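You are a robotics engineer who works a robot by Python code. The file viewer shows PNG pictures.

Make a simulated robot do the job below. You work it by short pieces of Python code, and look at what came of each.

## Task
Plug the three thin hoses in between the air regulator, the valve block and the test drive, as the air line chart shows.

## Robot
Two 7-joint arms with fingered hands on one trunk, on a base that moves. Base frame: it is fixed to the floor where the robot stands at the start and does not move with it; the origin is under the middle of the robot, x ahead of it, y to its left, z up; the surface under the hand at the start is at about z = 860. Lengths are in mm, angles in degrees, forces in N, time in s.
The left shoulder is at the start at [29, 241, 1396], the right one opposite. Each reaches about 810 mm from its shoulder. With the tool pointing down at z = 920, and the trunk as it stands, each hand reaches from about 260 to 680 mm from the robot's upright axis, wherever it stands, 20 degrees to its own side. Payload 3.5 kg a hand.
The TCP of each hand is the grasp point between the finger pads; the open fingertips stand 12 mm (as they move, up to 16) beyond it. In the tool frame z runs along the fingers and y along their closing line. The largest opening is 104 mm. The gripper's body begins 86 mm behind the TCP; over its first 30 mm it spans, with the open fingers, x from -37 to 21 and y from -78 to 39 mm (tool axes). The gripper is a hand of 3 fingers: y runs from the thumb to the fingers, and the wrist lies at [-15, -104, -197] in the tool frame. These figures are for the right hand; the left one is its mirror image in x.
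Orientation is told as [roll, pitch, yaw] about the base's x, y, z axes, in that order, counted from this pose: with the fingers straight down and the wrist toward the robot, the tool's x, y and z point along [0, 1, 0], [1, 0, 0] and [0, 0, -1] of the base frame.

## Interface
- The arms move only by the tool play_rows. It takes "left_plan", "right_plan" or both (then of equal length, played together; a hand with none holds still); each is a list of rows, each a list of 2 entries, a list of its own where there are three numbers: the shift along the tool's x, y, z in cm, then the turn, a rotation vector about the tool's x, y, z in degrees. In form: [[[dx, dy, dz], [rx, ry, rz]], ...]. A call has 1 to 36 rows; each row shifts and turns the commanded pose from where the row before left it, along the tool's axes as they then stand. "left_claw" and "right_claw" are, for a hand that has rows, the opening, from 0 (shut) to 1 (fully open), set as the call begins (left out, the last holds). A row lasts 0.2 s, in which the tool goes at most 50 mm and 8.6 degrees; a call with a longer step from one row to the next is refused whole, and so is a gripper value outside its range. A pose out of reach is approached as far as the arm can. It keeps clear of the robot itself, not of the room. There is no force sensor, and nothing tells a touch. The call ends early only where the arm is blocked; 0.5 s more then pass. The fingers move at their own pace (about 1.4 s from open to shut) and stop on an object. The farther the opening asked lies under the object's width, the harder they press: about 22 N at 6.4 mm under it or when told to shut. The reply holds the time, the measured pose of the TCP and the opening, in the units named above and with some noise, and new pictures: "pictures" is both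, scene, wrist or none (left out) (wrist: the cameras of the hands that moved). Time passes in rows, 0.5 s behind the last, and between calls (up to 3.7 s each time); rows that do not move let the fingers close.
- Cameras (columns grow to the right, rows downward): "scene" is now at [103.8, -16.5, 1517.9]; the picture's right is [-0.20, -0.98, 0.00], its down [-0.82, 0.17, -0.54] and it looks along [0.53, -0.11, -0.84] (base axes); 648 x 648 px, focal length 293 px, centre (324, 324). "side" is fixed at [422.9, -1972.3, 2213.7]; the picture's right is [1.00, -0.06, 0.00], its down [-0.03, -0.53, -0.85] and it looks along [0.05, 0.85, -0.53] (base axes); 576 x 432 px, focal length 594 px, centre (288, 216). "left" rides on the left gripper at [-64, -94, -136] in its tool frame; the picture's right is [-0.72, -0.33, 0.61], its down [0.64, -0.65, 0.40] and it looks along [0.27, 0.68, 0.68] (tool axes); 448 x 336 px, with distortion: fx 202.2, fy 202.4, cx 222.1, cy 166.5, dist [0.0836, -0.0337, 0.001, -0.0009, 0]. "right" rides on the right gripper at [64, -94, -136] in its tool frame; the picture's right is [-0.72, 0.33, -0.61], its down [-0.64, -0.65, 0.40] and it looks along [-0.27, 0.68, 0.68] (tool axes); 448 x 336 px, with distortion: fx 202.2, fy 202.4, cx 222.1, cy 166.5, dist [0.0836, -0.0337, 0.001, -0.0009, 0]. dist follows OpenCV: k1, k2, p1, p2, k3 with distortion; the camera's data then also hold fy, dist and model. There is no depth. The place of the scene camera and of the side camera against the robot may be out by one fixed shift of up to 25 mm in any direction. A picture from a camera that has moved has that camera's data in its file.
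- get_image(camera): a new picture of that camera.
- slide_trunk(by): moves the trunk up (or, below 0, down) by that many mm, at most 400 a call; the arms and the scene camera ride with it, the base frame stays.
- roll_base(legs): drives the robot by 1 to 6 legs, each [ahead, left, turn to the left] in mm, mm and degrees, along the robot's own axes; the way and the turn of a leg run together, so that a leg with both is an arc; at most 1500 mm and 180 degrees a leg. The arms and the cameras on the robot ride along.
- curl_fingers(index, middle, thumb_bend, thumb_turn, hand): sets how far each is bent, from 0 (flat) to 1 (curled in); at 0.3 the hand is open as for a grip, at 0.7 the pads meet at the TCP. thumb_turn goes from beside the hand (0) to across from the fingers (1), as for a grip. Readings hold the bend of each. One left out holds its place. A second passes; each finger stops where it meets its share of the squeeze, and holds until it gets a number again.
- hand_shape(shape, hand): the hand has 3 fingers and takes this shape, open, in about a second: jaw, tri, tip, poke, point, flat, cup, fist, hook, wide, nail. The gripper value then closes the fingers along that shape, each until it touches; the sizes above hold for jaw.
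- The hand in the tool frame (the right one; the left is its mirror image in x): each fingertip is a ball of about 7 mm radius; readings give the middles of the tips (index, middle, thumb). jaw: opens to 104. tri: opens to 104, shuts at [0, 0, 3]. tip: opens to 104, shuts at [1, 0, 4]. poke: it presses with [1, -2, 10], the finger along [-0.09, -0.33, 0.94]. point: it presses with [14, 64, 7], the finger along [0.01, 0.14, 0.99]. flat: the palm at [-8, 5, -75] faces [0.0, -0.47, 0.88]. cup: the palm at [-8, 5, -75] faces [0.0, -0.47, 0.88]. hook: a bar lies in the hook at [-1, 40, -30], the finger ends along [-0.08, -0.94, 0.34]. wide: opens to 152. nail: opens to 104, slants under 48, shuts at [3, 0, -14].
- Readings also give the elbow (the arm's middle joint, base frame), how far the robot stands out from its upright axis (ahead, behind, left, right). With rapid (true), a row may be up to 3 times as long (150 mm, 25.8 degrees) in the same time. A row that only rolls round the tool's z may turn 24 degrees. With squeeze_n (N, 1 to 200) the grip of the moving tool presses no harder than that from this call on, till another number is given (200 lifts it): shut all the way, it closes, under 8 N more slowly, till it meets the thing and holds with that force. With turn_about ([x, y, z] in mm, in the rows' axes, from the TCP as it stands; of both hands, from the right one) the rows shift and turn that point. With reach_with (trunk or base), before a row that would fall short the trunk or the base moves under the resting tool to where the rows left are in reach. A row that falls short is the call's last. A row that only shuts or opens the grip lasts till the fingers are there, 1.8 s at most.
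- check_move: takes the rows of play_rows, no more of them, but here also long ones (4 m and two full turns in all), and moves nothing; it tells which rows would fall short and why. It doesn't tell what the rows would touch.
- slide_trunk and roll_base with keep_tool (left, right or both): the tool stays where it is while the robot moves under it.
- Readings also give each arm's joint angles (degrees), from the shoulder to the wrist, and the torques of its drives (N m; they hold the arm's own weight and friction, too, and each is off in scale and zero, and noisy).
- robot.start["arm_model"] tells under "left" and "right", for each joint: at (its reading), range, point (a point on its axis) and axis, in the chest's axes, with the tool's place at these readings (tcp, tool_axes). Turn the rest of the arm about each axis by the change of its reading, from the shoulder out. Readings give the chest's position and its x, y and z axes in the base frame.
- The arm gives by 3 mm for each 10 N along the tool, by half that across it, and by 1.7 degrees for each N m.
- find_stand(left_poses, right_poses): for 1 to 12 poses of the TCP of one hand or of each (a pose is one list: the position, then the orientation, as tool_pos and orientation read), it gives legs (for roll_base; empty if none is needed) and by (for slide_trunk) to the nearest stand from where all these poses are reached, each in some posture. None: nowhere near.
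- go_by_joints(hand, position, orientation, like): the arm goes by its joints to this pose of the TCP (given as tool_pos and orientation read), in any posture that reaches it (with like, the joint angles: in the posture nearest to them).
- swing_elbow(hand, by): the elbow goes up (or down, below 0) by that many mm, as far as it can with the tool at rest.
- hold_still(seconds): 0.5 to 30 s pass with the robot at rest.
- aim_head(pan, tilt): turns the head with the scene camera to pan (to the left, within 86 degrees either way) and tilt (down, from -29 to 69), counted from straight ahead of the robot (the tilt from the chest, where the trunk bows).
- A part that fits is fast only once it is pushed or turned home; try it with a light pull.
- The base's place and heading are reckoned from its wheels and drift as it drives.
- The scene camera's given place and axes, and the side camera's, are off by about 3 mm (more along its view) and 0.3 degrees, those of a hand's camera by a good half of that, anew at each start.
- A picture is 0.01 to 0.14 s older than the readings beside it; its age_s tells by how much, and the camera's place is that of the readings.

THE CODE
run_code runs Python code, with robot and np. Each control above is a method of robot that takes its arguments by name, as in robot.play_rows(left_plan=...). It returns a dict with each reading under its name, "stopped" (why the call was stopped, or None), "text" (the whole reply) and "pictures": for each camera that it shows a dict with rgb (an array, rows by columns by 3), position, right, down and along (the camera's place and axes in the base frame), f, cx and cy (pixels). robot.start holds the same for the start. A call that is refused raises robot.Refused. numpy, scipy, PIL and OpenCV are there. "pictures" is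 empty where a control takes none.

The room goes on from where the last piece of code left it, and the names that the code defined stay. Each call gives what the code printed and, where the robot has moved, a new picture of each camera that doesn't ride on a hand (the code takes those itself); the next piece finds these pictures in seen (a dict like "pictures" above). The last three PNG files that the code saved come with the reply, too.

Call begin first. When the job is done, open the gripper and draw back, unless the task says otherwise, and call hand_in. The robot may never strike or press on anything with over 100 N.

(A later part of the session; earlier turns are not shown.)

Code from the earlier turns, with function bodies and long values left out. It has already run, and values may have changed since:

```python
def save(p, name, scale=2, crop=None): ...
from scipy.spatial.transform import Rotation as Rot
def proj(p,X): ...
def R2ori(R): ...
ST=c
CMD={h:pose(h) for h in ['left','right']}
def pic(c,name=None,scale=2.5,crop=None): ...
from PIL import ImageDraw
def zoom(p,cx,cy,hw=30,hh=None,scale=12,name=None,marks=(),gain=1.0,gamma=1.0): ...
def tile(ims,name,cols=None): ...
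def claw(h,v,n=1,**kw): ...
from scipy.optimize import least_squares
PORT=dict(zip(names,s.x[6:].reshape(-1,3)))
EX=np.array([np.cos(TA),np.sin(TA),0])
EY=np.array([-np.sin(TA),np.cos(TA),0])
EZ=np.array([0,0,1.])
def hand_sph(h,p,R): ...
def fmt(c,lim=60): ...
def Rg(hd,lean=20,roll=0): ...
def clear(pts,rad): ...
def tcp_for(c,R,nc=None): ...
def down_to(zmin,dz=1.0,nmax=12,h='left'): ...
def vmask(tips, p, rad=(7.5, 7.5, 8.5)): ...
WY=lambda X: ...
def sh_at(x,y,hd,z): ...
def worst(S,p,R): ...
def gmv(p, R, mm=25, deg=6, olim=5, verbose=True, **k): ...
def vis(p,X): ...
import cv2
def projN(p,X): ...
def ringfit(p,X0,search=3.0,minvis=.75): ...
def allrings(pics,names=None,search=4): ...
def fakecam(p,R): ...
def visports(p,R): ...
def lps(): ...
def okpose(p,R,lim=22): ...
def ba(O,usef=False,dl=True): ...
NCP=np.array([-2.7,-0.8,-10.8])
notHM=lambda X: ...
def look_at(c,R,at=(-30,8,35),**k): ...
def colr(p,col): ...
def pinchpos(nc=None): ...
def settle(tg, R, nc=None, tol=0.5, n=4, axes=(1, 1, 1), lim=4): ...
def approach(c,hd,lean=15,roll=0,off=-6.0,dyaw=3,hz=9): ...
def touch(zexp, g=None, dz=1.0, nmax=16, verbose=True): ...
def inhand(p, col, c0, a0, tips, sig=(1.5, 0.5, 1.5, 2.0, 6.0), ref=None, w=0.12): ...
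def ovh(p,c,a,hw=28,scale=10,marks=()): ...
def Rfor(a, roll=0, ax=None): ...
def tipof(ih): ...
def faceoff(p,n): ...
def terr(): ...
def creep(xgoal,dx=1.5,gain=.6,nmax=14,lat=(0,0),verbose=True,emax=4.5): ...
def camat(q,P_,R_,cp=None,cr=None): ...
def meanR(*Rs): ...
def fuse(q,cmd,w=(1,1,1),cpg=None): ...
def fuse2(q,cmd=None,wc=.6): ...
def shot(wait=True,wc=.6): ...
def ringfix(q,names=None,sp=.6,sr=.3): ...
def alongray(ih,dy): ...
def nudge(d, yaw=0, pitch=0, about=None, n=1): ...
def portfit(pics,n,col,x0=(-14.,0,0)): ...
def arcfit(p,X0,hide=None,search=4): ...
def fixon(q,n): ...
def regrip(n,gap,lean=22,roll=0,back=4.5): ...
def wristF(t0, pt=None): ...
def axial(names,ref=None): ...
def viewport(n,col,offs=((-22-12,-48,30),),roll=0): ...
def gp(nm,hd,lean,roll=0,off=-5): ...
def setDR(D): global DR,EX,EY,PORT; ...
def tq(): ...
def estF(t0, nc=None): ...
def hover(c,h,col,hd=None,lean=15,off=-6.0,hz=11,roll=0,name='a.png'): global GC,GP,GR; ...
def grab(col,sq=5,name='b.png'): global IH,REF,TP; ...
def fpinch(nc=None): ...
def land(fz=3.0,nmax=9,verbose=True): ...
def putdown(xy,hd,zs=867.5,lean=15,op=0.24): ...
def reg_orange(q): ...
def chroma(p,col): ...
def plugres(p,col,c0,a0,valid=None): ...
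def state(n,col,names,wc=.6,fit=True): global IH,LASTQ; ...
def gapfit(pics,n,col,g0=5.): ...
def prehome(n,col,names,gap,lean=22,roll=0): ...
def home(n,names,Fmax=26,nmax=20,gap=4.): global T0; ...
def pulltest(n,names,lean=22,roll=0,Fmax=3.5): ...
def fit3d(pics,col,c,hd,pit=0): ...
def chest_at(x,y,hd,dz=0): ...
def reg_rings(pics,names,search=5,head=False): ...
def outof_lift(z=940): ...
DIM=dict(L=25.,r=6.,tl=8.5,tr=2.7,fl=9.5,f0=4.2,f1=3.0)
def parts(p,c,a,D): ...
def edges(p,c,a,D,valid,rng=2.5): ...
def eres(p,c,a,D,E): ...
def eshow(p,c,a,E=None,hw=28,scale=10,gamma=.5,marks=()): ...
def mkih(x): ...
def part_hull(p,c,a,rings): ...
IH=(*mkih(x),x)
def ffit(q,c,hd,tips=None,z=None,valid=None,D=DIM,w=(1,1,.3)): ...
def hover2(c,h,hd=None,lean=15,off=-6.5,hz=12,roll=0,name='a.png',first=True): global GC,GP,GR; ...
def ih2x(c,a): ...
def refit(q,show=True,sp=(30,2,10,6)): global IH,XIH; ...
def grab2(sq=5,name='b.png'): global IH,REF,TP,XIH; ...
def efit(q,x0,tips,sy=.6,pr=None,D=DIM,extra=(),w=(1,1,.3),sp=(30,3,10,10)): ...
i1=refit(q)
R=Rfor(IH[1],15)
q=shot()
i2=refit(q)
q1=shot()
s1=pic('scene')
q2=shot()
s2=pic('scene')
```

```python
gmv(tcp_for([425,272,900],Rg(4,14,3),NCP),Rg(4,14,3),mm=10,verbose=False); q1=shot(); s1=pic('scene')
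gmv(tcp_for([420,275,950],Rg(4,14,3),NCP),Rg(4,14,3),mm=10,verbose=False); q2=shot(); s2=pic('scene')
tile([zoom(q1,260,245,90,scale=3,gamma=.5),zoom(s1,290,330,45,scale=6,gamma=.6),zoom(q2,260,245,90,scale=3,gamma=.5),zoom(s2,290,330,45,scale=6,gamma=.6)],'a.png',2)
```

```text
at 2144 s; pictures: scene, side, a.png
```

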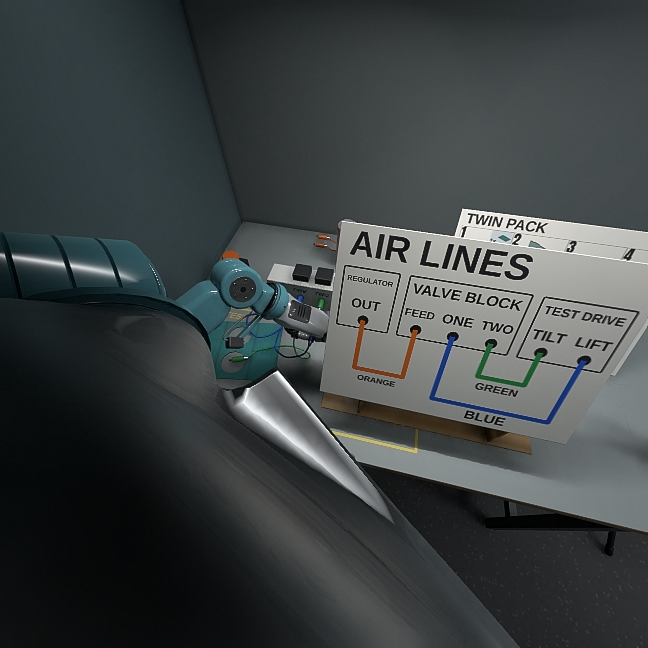

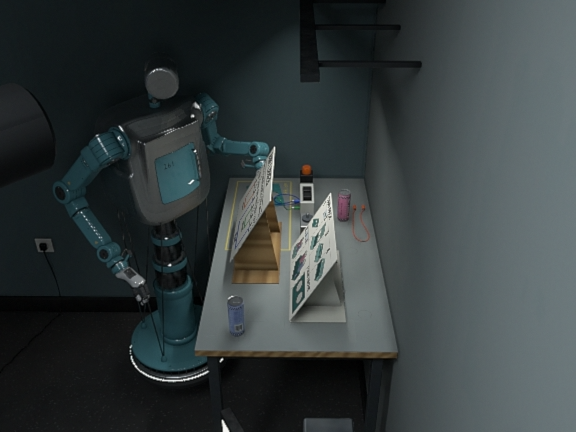

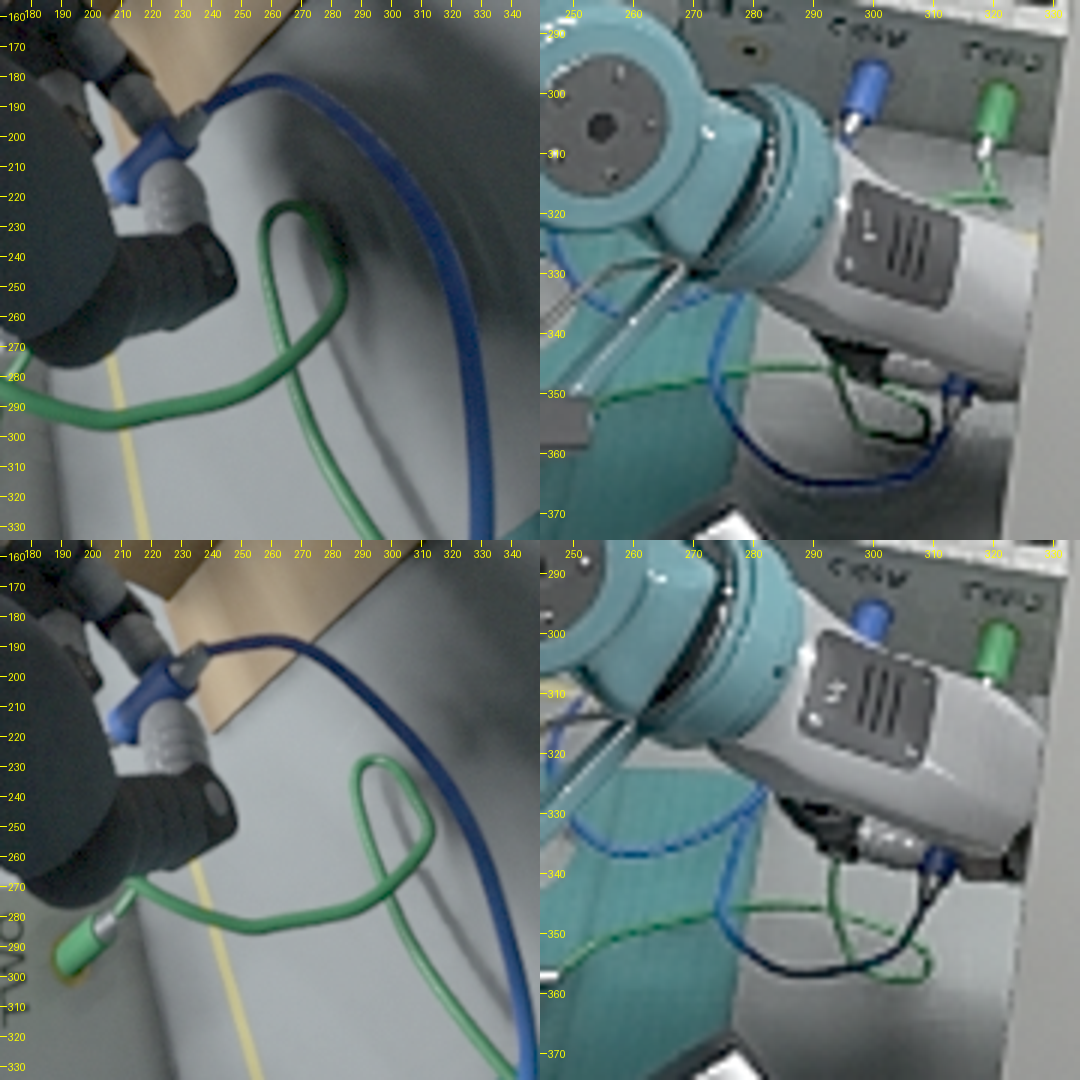

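```python
def hosevox(pics,col,xr,yr,zr,st=2.,thr=.04):
    X=np.stack(np.meshgrid(np.arange(*xr,st),np.arange(*yr,st),np.arange(*zr,st),indexing='ij'),-1).reshape(-1,3); ok=np.ones(len(X),bool)
    for p in pics:
        M=cv2.dilate((colr(p,col)>thr).astype(np.uint8),np.ones((2,2),np.uint8)); U=projN(p,X[ok]) if p['rgb'].shape[1]==448 else np.array(proj(p,X[ok]))
        u=U.round().astype(int); ins=(u[:,0]>=0)&(u[:,0]<M.shape[1])&(u[:,1]>=0)&(u[:,1]<M.shape[0]); g=np.zeros(len(u),bool); g[ins]=M[u[ins,1],u[ins,0]]>0
        ok[np.where(ok)[0][~g]]=False
    return X[ok]
V_=hosevox([q1,q2],'green',(380,540),(260,380),(861,980))
for x0 in range(380,540,10):
    m=V_[(V_[:,0]>=x0)&(V_[:,0]<x0+10)]
    if len(m): print(x0,len(m),'y',m[:,1].min(),m[:,1].max(),'z',m[:,2].min(),m[:,2].max())
R=Rfor(IH[1],15)
for w in [(440,270,985),(480,262,990),(515,240,985),(528,200,968),(530,170,950),(528,105,925)]:
    print(w,fmt(clear(*hand_sph('left',tcp_for(w,R,NCP),R)),60),'knuckle',(tcp_for(w,R,NCP)+R@[0,-42,-33]).round())
```

```text
380 125 y 314.0 348.0 z 911.0 979.0
390 216 y 304.0 346.0 z 889.0 979.0
400 480 y 296.0 342.0 z 869.0 979.0
410 796 y 288.0 358.0 z 861.0 975.0
420 974 y 284.0 358.0 z 861.0 971.0
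430 907 y 286.0 358.0 z 861.0 971.0
440 548 y 304.0 352.0 z 861.0 967.0
450 493 y 310.0 330.0 z 861.0 977.0
460 453 y 306.0 330.0 z 861.0 975.0
470 412 y 304.0 326.0 z 861.0 973.0
480 406 y 296.0 326.0 z 861.0 955.0
490 377 y 292.0 320.0 z 861.0 951.0
500 405 y 288.0 318.0 z 861.0 949.0
510 470 y 284.0 316.0 z 861.0 945.0
520 540 y 280.0 320.0 z 885.0 943.0
530 618 y 276.0 318.0 z 879.0 939.0
(440, 270, 985) {'chart': 41} knuckle [433. 315. 996.]
(480, 262, 990) {'chart': 57} knuckle [ 473.  307. 1001.]
(515, 240, 985) {} knuckle [508. 285. 996.]
(528, 200, 968) {'chart': 56, 'drive': 45, 'valve': 53} knuckle [521. 245. 979.]
(530, 170, 950) {'chart': 46, 'drive': 30, 'valve': 59} knuckle [523. 215. 961.]
(528, 105, 925) {'chart': 25, 'sign2': 39, 'drive': 18} knuckle [521. 150. 936.]
at 2144 s; pictures: none, as the robot has not moved
```

```python
R=Rfor(IH[1],15)
gmv(tcp_for([440,272,990],Rg(4,14,8),NCP),Rg(4,14,8),mm=14,verbose=False)
gmv(tcp_for([515,238,992],R,NCP),R,mm=14,verbose=False)
gmv(tcp_for([526,195,975],R,NCP),R,mm=14)
q=shot(); i2=refit(q); i2.save('b.png'); save(q,'a.png',2); zoom(pic('scene'),280,325,55,scale=7,gamma=.6).save('c.png')
```

```text
at [530.3, 191.5, 964.1] [13.1, -14.6, -85.0] q [-5.1, 28.4, 15.1, 110.7, 64.4, -65.3, -56.9] elb [250.1, 478.5, 1069.7] arm {} hand path {} t 2151.0
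  in hand [  4.27  -4.28 -13.84   5.94   6.92] sd [0.42 0.48 0.67 1.77 2.62] n 51 cost 1.59
at 2152 s; pictures: scene, side, b.png, a.png, c.png
```

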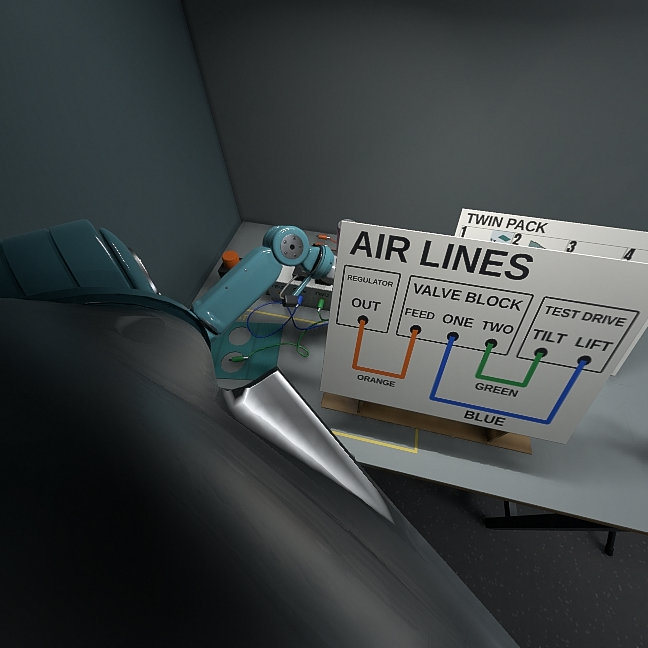

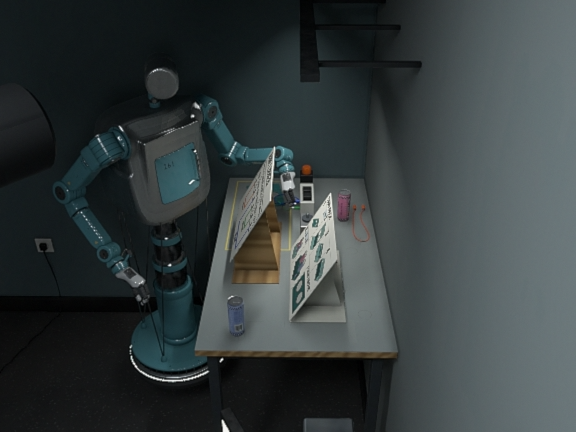

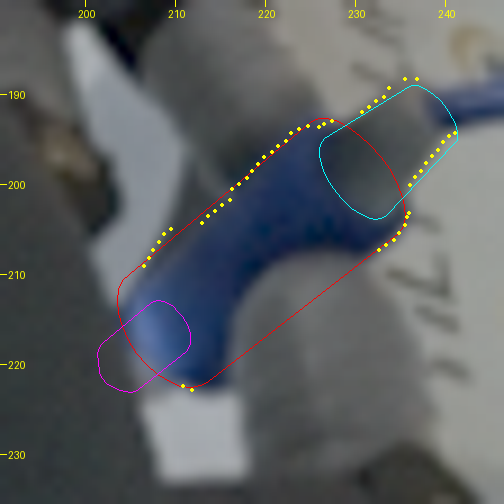

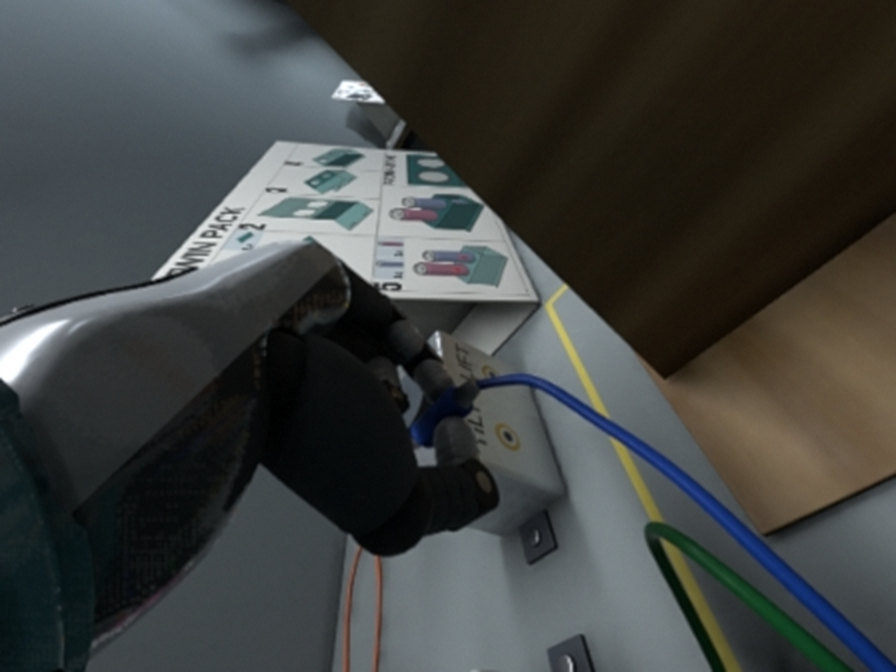

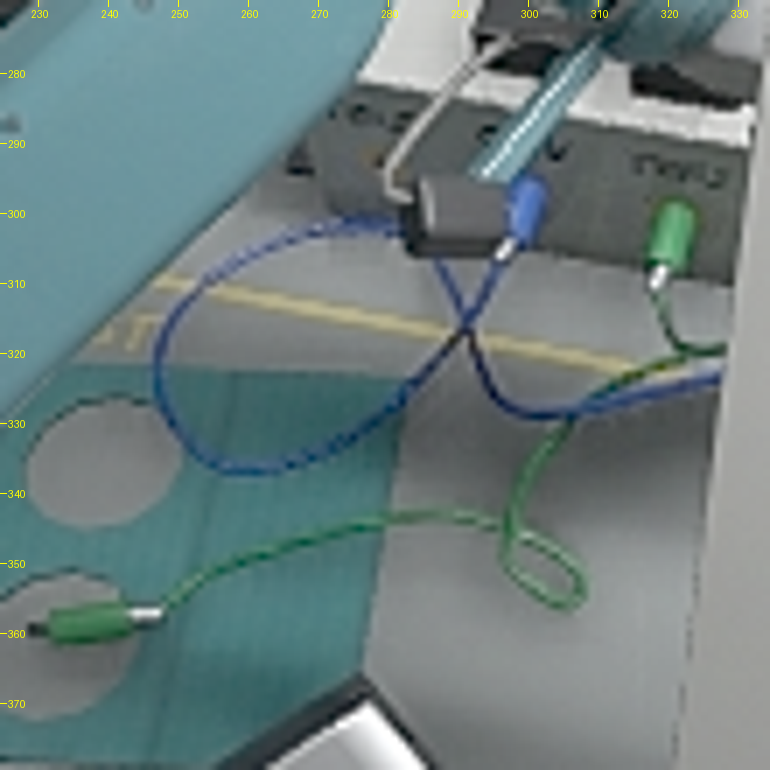

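```python
XIH=np.array([4.18,-4.32,-13.01,5.0,14.2]); IH=(*mkih(XIH),XIH); R=Rfor(IH[1],15)
gmv(tcp_for([527,160,948],R,NCP),R,mm=12,verbose=False); qa=shot()
gmv(tcp_for(PORT['LIFT']-14*EX+[0,0,24],R,tipof(IH)),R,mm=10,verbose=False); qb=shot()
gmv(tcp_for(PORT['LIFT']-14*EX,R,tipof(IH)),R,mm=8); qc=shot()
O=allrings([qa,qb,qc],['LIFT','TILT'],5); print([(i,n,(uv-proj(p,PORT[n])).round(1),round(float(s),2)) for i,n,p,uv,s in O])
save(qc,'a.png',2)
tile([eshow(q,q['tool'][0]+q['tool'][1]@IH[0],q['tool'][1]@IH[1],hw=40,scale=6,marks=[proj(q,PORT['LIFT']),proj(q,PORT['TILT'])]) for q in (qa,qb,qc)],'b.png',3)
```

```text
at [530.9, 98.3, 890.3] [13.1, -14.7, -85.0] q [4.9, 18.1, 1.1, 94.3, 53.1, -54.6, -61.1] elb [258.2, 402.5, 1048.5] arm {'chart': 21} hand path {'chart': 19, 'sign2': 29, 'drive': 18} t 2158.7
[(0, 'LIFT', array([-6.3, -2.9]), 0.44), (1, 'TILT', array([0.9, 0.4]), 1.56), (2, 'TILT', array([-1. ,  0.5]), 1.65)]
at 2159 s; pictures: scene, side, a.png, b.png
```

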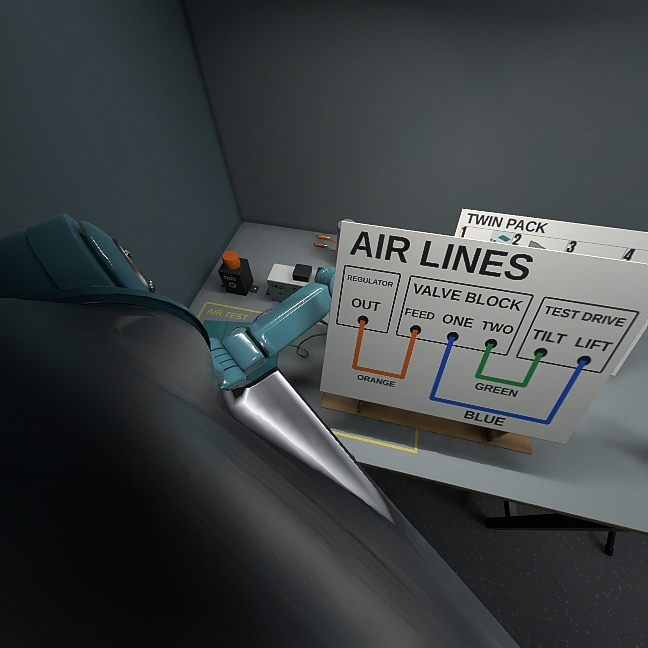

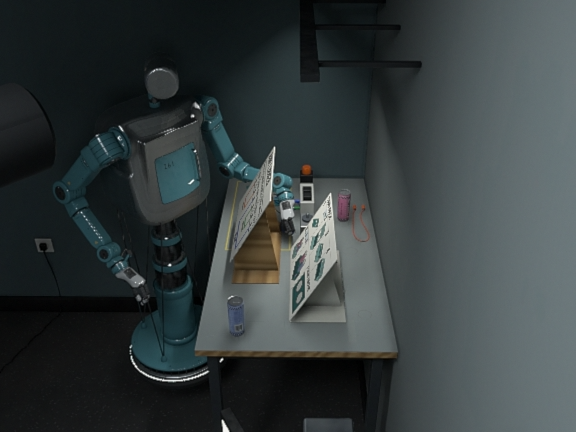

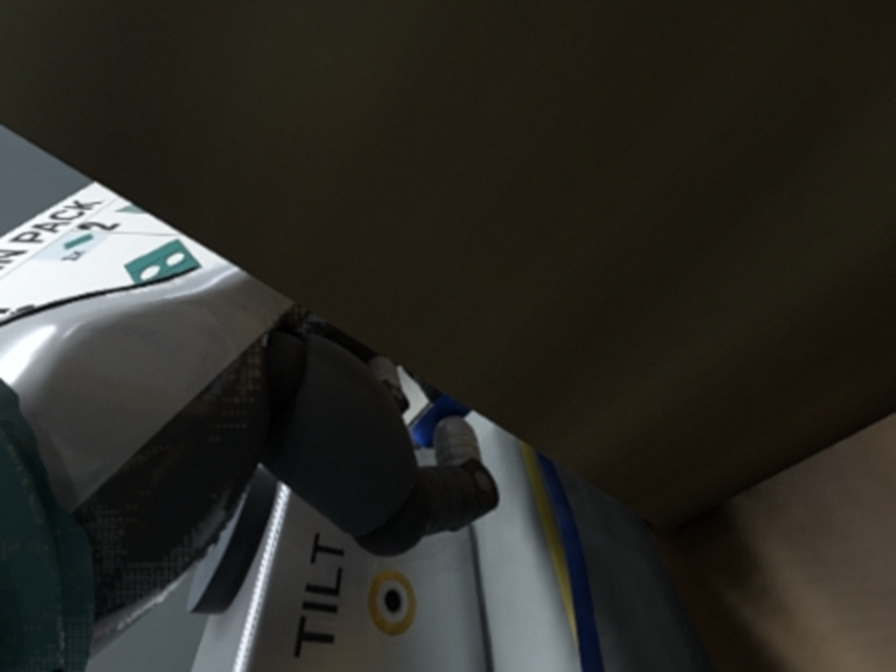

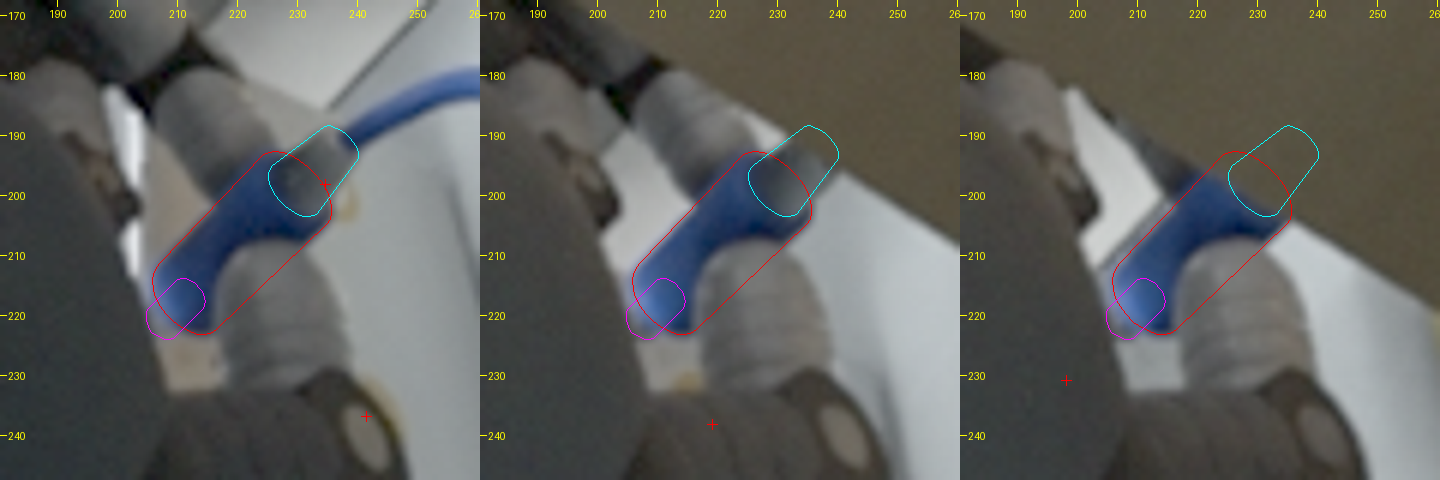

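```python
O=reg_rings([qb,qc,shot()],['TILT']); T0=tq()
e,yp,q=state('LIFT','blue',['TILT'],fit=False)
nudge([-5-e[0],-.8*e[1],-.8*e[2]],-.7*yp[0],-.7*yp[1],n=3)
e,yp,q=state('LIFT','blue',['TILT'],fit=False)
def sv(q,n,name='a.png',hw=34,scale=10):
    P_,R_=q['tool']; im=eshow(q,P_+R_@IH[0],R_@IH[1],hw=hw,scale=scale,marks=[proj(q,PORT[n])]); 
    if name: im.save(name)
    return im
sv(q,'LIFT')
```

```text
[(0, 'TILT', array([0.9, 0.4]), 1.56), (1, 'TILT', array([-1. ,  0.5]), 1.65), (2, 'TILT', array([-1. ,  0.6]), 1.65)]
shift [ 0.99 -0.01 -0.  ] res [-1.7   0.1   0.26 -0.    0.25 -0.05 -0.  ]
tip [-14.76   0.17   0.25] yaw/pitch [0.17 0.12] ih [  4.18  -4.32 -13.01   5.    14.2 ] cmd-P [-0.27 -0.15 -0.17] rings 1 w 8.9 F -0.1
tip [-5.03  1.32  0.44] yaw/pitch [-0.05 -0.17] ih [  4.18  -4.32 -13.01   5.    14.2 ] cmd-P [-0.19 -1.45 -0.65] rings 1 w 8.3 F -0.2
at 2162 s; pictures: scene, side, a.png
```

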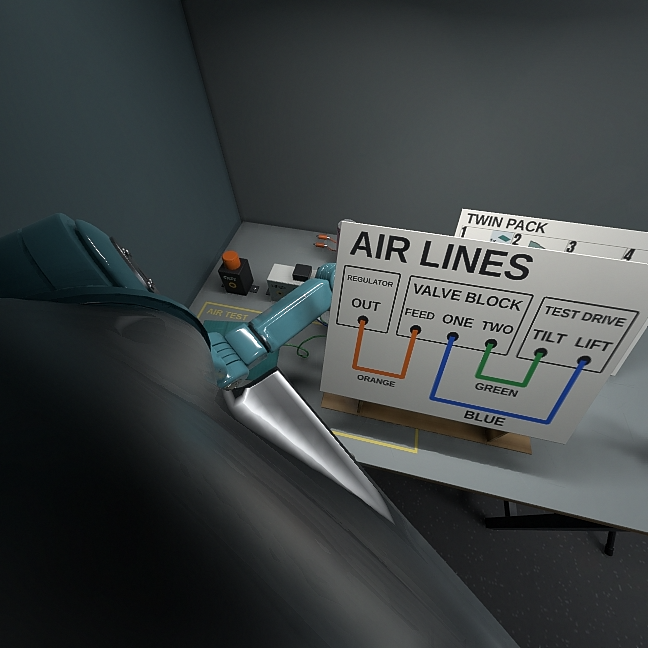

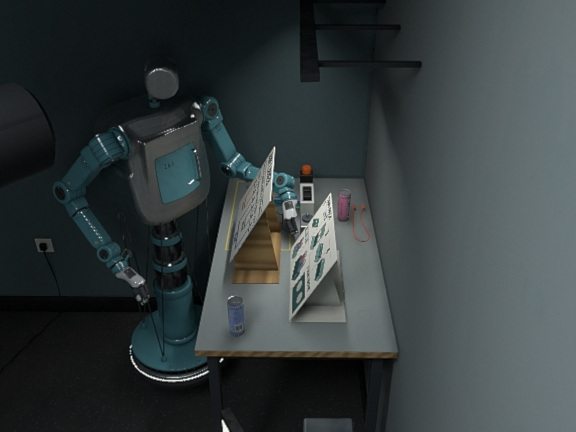

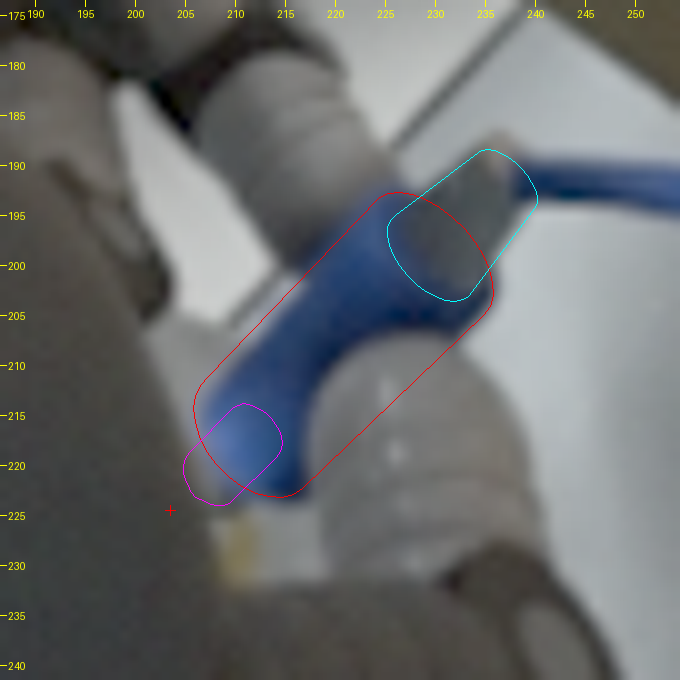

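```python
X0=XIH.copy(); im=refit(q,sp=(3,2,10,10)); 
c,a,xx=inhand(q,'blue',*mkih(X0),q.get('tips',ST['left_fingertips']),sig=(1.5,.5,1.5,6,10)); print(ih2x(c,a), ST['left_fingertips'])
P_,R_=q['tool']
tile([im,eshow(q,P_+R_@c,R_@a,hw=28,scale=9)],'a.png'); save(q,'b.png',2)
e=P_+R_@tipof(IH)-PORT['LIFT']; print(e,np.degrees(R_@IH[1]))
```

```text
in hand [  3.94  -4.18 -12.36   2.2   15.45] sd [0.38 0.47 0.56 1.26 1.48] n 52 cost 0.87
[  4.1   -4.33 -13.31   2.79  16.02] [[-4.4, 7.0, -12.8], [8.1, -3.2, -54.1], [-3.7, -17.1, -14.9]]
[-5.13  2.07 -0.96] [57.22  2.17 -2.04]
at 2162 s; pictures: a.png, b.png
```

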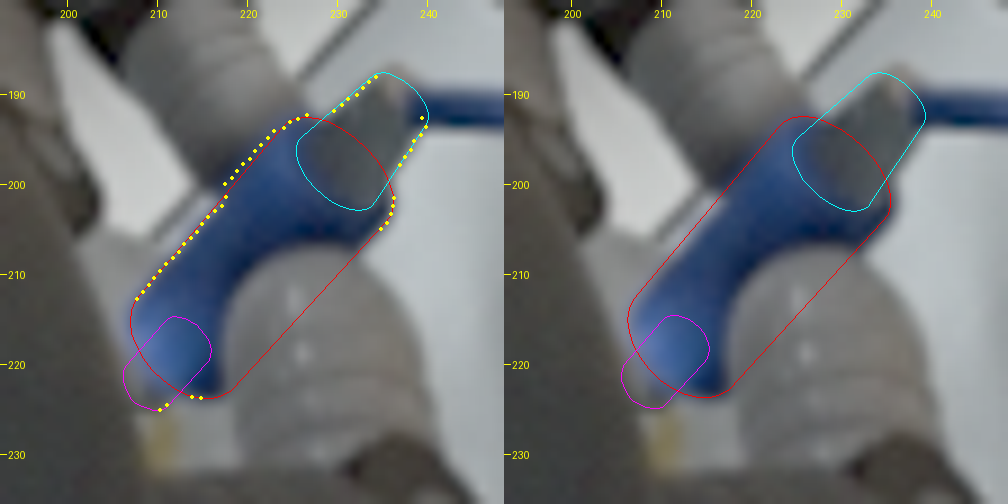

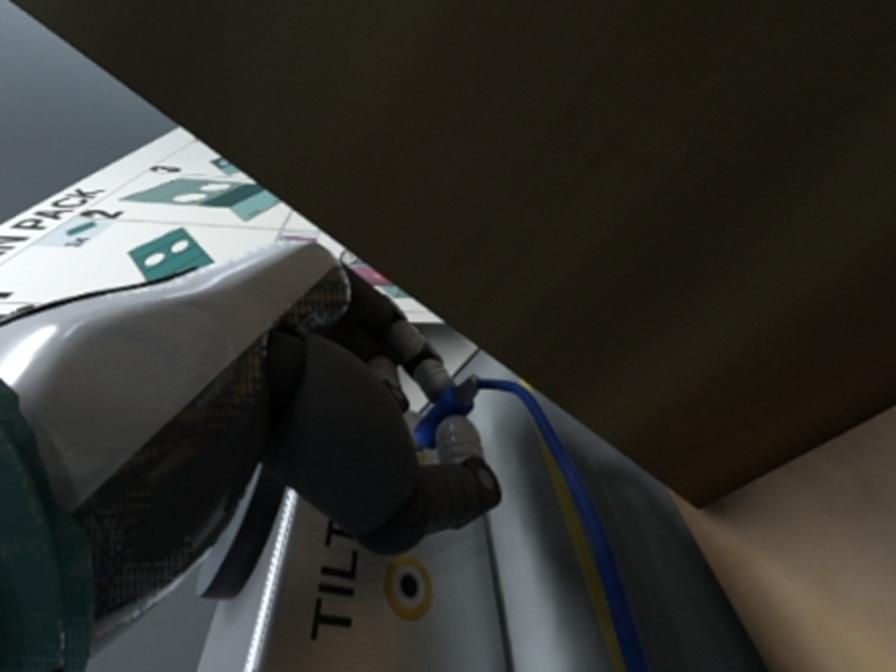

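```python
def st2(n,names,fit=True,sp=(3,2,10,8)):
    global LASTQ
    q0=shot(); q=ringfix(q0,names)[0] if names else q0; q['tips']=ST['left_fingertips']; im=refit(q,sp=sp) if fit else None
    P_,R_=q['tool']; e=P_+R_@tipof(IH)-PORT[n]; a=R_@IH[1]; e=np.array([e@EX,e@EY,e[2]]); yp=np.degrees([a@EY,a[2]]); LASTQ=q
    print('tip',e,'yaw/pitch',yp,'cmd-P',CMD['left'][0]-P_,'fix',q.get('fix'),'w',ST['left_gripper_width'],'F',round(wristF(T0),1),'thumb',q['tips'][2])
    return e,yp,q
nudge([1.0,-1.4,.9],-2,1.5,n=2); e,yp,q=st2('LIFT',['TILT']); i1=sv(q,'LIFT',None,28,9)
nudge([1.2,-.5*e[1],-.5*e[2]],n=1); e,yp,q=st2('LIFT',['TILT']); i2=sv(q,'LIFT',None,28,9); tile([i1,i2],'a.png')
```

```text
in hand [  4.59  -3.19 -11.67   2.6   14.07] sd [0.53 0.77 0.91 1.78 2.02] n 52 cost 0.93
tip [-3.44 -1.59 -0.23] yaw/pitch [-0.04  0.96] cmd-P [-0.   -0.45 -0.19] fix [0.71 0.65 0.65] w 7.1 F -0.2 thumb [-3.2, -15.6, -15.3]
  in hand [  4.78  -2.98 -11.4    2.27  13.65] sd [0.45 0.56 0.67 1.67 1.87] n 53 cost 1.07
tip [-1.71 -0.54  0.22] yaw/pitch [0.41 1.32] cmd-P [-0.28 -0.76 -0.56] fix [ 0.17 -0.22  0.43] w 7.1 F -0.2 thumb [-3.2, -15.6, -15.3]
at 2164 s; pictures: scene, side, a.png
```

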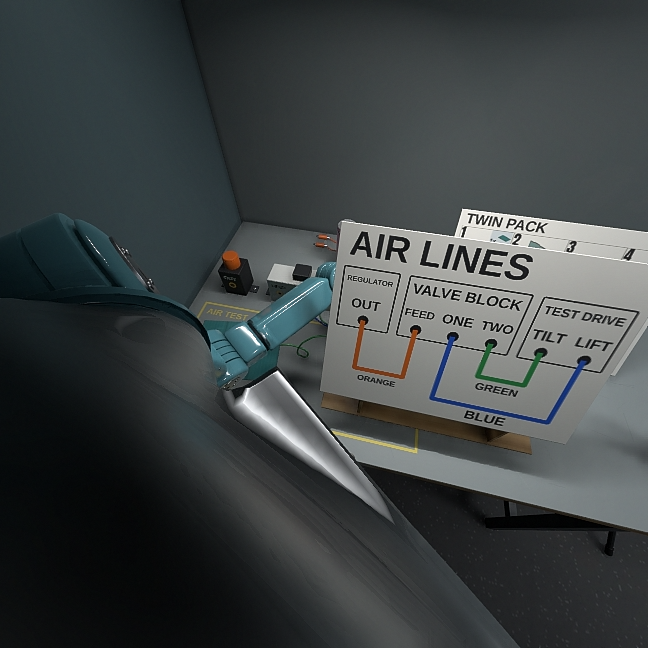

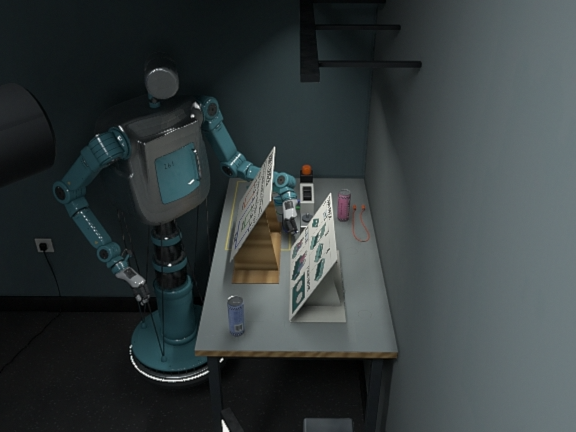

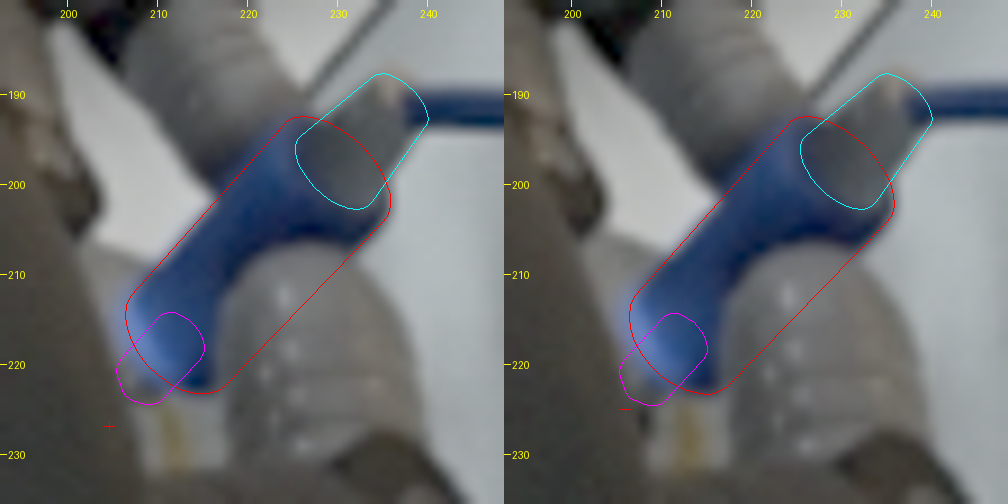

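```python
print(arcfit(q,PORT['LIFT']))
T0=tq(); ims=[]
nudge([1.2,.5,-.1])
for i in range(6):
    e,yp,q=st2('LIFT',['TILT'],fit=False); ims.append(sv(q,'LIFT',None,24,7))
    if wristF(T0)>4.3: break
    nudge([1.5,0,0])
tile(ims,'a.png',3)
```

```text
(array([4.4, 4.4]), np.float64(0.0))
tip [-0.93  0.08  0.52] yaw/pitch [0.44 1.31] cmd-P [ 0.14 -0.87 -0.97] fix [ 0.08 -0.76  0.71] w 7.1 F 0.0 thumb [-3.2, -15.6, -15.3]
tip [ 0.54 -0.84  0.42] yaw/pitch [0.41 1.33] cmd-P [ 0.17  0.04 -0.86] fix [ 0.1  -0.4   0.45] w 7.1 F -0.0 thumb [-3.2, -15.6, -15.3]
tip [ 1.72 -0.14 -0.1 ] yaw/pitch [0.45 1.32] cmd-P [ 0.49 -0.64 -0.35] fix [-0.05  0.13 -0.17] w 7.1 F 1.1 thumb [-3.2, -15.6, -15.3]
tip [ 2.4  -0.36 -0.45] yaw/pitch [0.43 1.39] cmd-P [ 1.31 -0.44  0.03] fix None w 7.1 F 2.2 thumb [-3.2, -15.6, -15.3]
tip [ 4.27 -0.49 -0.64] yaw/pitch [0.42 1.37] cmd-P [ 0.93 -0.32  0.21] fix None w 6.4 F 2.6 thumb [-3.2, -14.7, -16.7]
tip [ 4.79 -1.31 -1.03] yaw/pitch [0.45 1.27] cmd-P [1.93 0.51 0.57] fix None w 6.4 F 4.2 thumb [-3.2, -14.7, -16.7]
at 2171 s; pictures: scene, side, a.png
```

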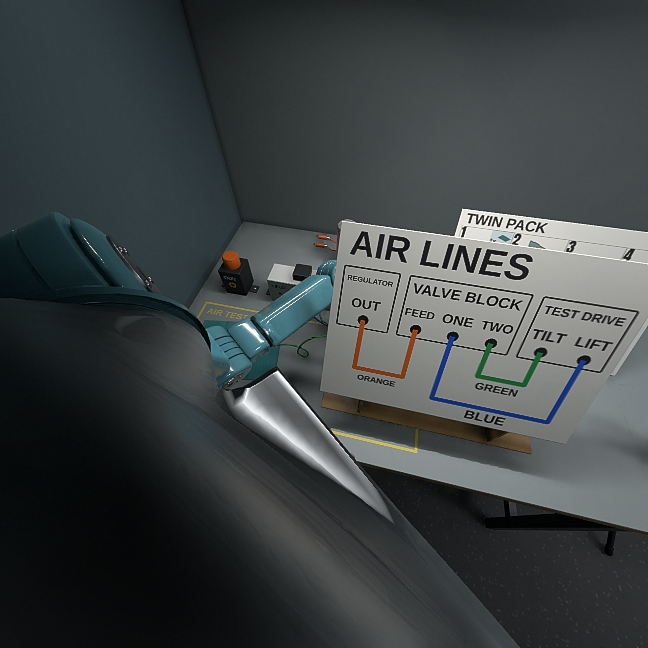

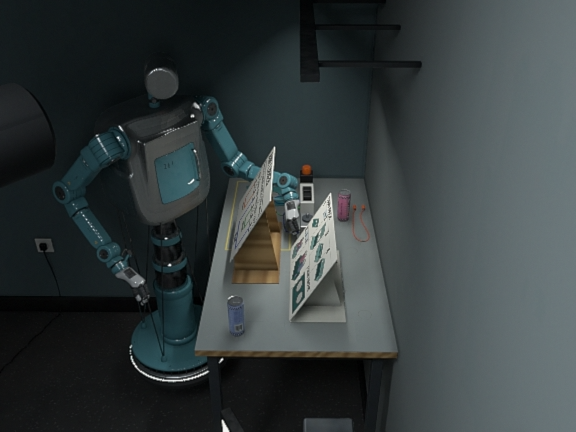

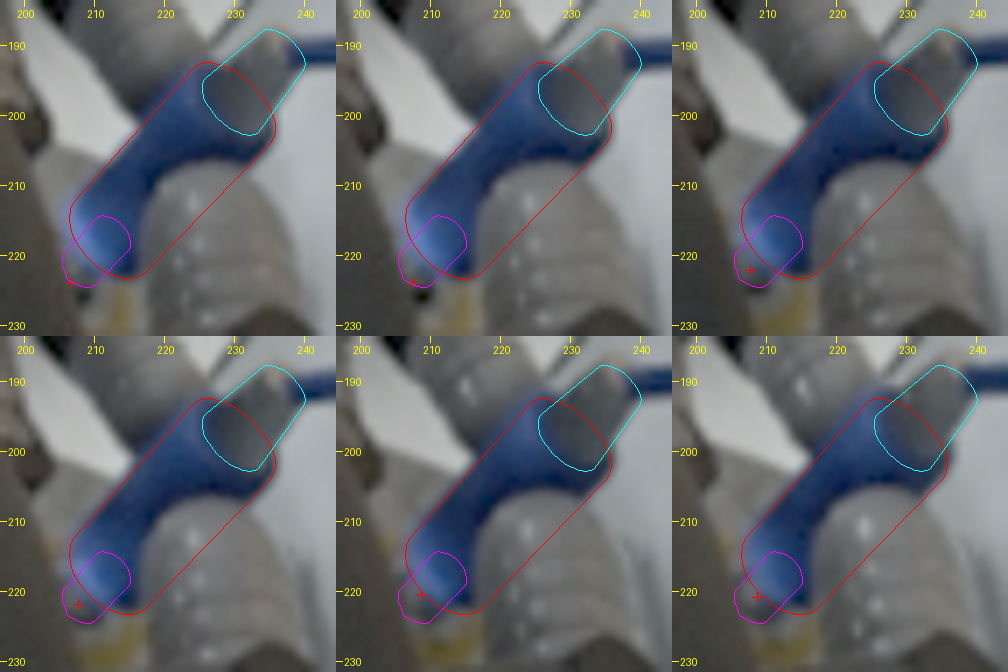

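```python
def ringov(q,n,hw=22,scale=14,gamma=.55,c=None,plug=True):
    P_,R_=q['tool']; m=proj(q,PORT[n]) if c is None else c; x0,y0=int(round(m[0]-hw)),int(round(m[1]-hw)); im=zoom(q,m[0],m[1],hw,scale=scale,gamma=gamma); d=ImageDraw.Draw(im)
    th=np.linspace(0,2*np.pi,49)
    for r,col in ((3,'white'),(6.4,'orange'),(10,'orange')):
        U=projN(q,PORT[n]+r*(np.cos(th)[:,None]*EY+np.sin(th)[:,None]*EZ)); d.line([tuple((u-[x0,y0]+.5)*scale) for u in U],fill=col)
    if plug:
        for Q,col in zip(parts(q,P_+R_@IH[0],R_@IH[1],DIM),('red','magenta','cyan')): d.line([tuple((u-[x0,y0]+.5)*scale) for u in np.vstack([Q,Q[:1]])],fill=col)
    return im
e,yp,q=st2('LIFT',None,fit=True)
m=proj(q,PORT['LIFT'])
tile([ringov(q,'LIFT'),zoom(q,m[0],m[1],22,scale=14,gamma=.55),ringov(q,'TILT',plug=False),zoom(q,*proj(q,PORT['TILT']),22,scale=14,gamma=.55)],'a.png',2)
print(arcfit(q,PORT['TILT']))
```

```text
in hand [  2.92  -2.73 -11.63   0.72  12.19] sd [0.41 0.48 0.57 3.1  3.39] n 55 cost 0.93
tip [ 4.31 -1.06 -0.13] yaw/pitch [2.2  2.31] cmd-P [1.98 0.82 0.35] fix None w 6.4 F 5.5 thumb [-3.2, -14.7, -16.7]
(array([-1. , -0.9]), np.float64(0.3045227581973095))
at 2172 s; pictures: scene, side, a.png
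```

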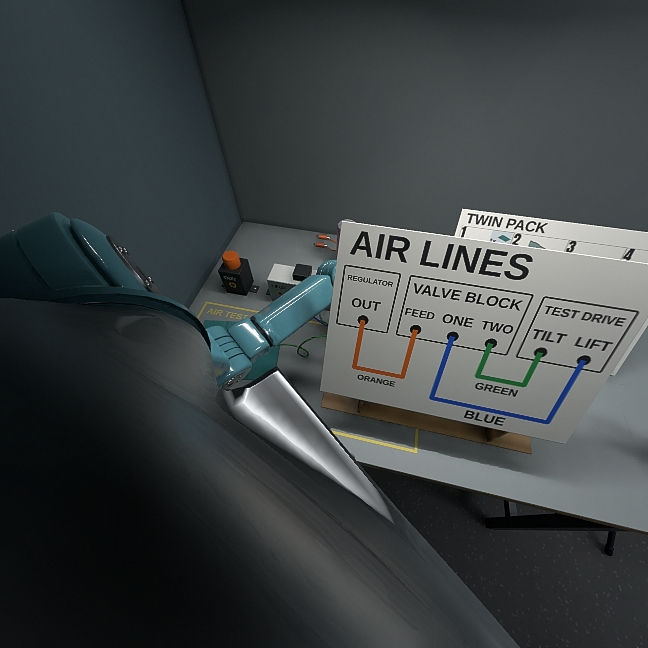

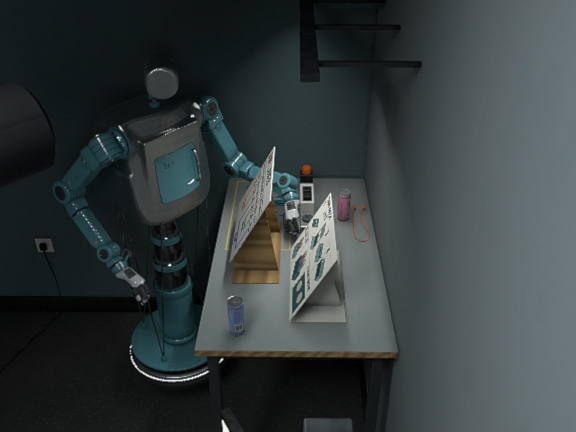

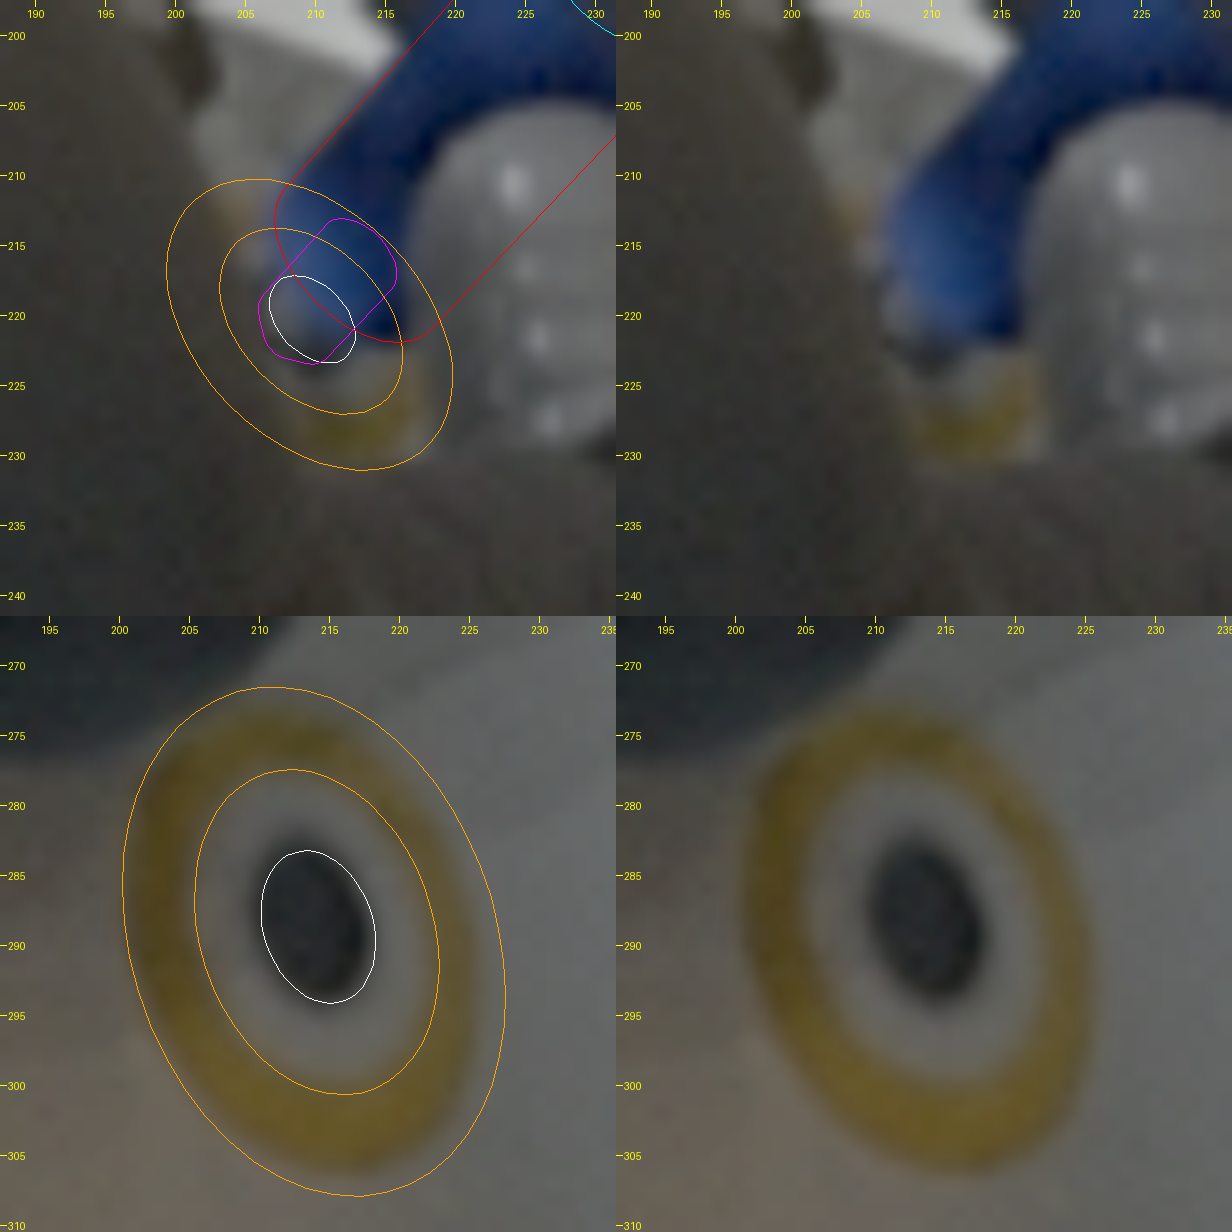

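```python
p,R=CMD['left']
for dl in (0,3,5,8):
    R1=Rot.from_rotvec(np.radians(-dl*EY)).as_matrix()@R; p1=p+R@NCP-R1@NCP; print(dl,fmt(clear(*hand_sph('left',p1,R1)),40))
print(estF(T0), ST['left_fingertips'])
claw('left',0.0,squeeze_n=8); nudge([0,.6,0],0,3,about=NCP,n=2); e,yp,q=st2('LIFT',None); ims=[ringov(q,'LIFT',scale=9,hw=30,c=(218,212))]
for i in range(2):
    nudge([1.3,0,0]); e,yp,q=st2('LIFT',None); ims.append(ringov(q,'LIFT',scale=9,hw=30,c=(218,212))); print(estF(T0))
    if wristF(T0)>7.5: break
tile(ims,'a.png',3)
```

```text
0 {'chart': 28, 'sign2': 21, 'drive': 1}
3 {'chart': 28, 'sign2': 22, 'drive': 2}
5 {'chart': 28, 'sign2': 22, 'drive': 3}
8 {'chart': 27, 'sign2': 23, 'drive': 5}
[5.71 0.2  0.07] [[-4.5, 7.5, -11.9], [8.0, -3.0, -56.3], [-3.2, -14.7, -16.7]]
  in hand [  2.49  -2.36 -11.66   5.74  21.53] sd [0.39 0.44 0.51 0.91 0.95] n 50 cost 1.17
tip [ 3.62 -3.34 -1.45] yaw/pitch [-4.87 -2.95] cmd-P [ 2.22  0.42 -0.42] fix None w 6.1 F 4.9 thumb [-3.2, -14.7, -16.7]
  in hand [  2.1   -2.37 -11.79   6.13  20.74] sd [0.4  0.43 0.51 1.   1.06] n 55 cost 1.21
tip [ 4.52 -2.63 -2.32] yaw/pitch [-4.68 -1.76] cmd-P [ 2.13 -0.21  1.05] fix None w 6.2 F 6.9 thumb [-3.2, -14.7, -16.7]
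[7.12 0.16 0.09]
  in hand [  1.99  -2.39 -11.83   6.28  21.57] sd [0.38 0.43 0.49 1.15 1.09] n 51 cost 0.81
tip [ 5.01 -2.93 -2.29] yaw/pitch [-4.93 -2.51] cmd-P [2.79 0.01 0.75] fix None w 6.2 F 8.2 thumb [-3.2, -14.7, -16.7]
[8.42 0.28 0.24]
at 2175 s; pictures: scene, side, a.png
```

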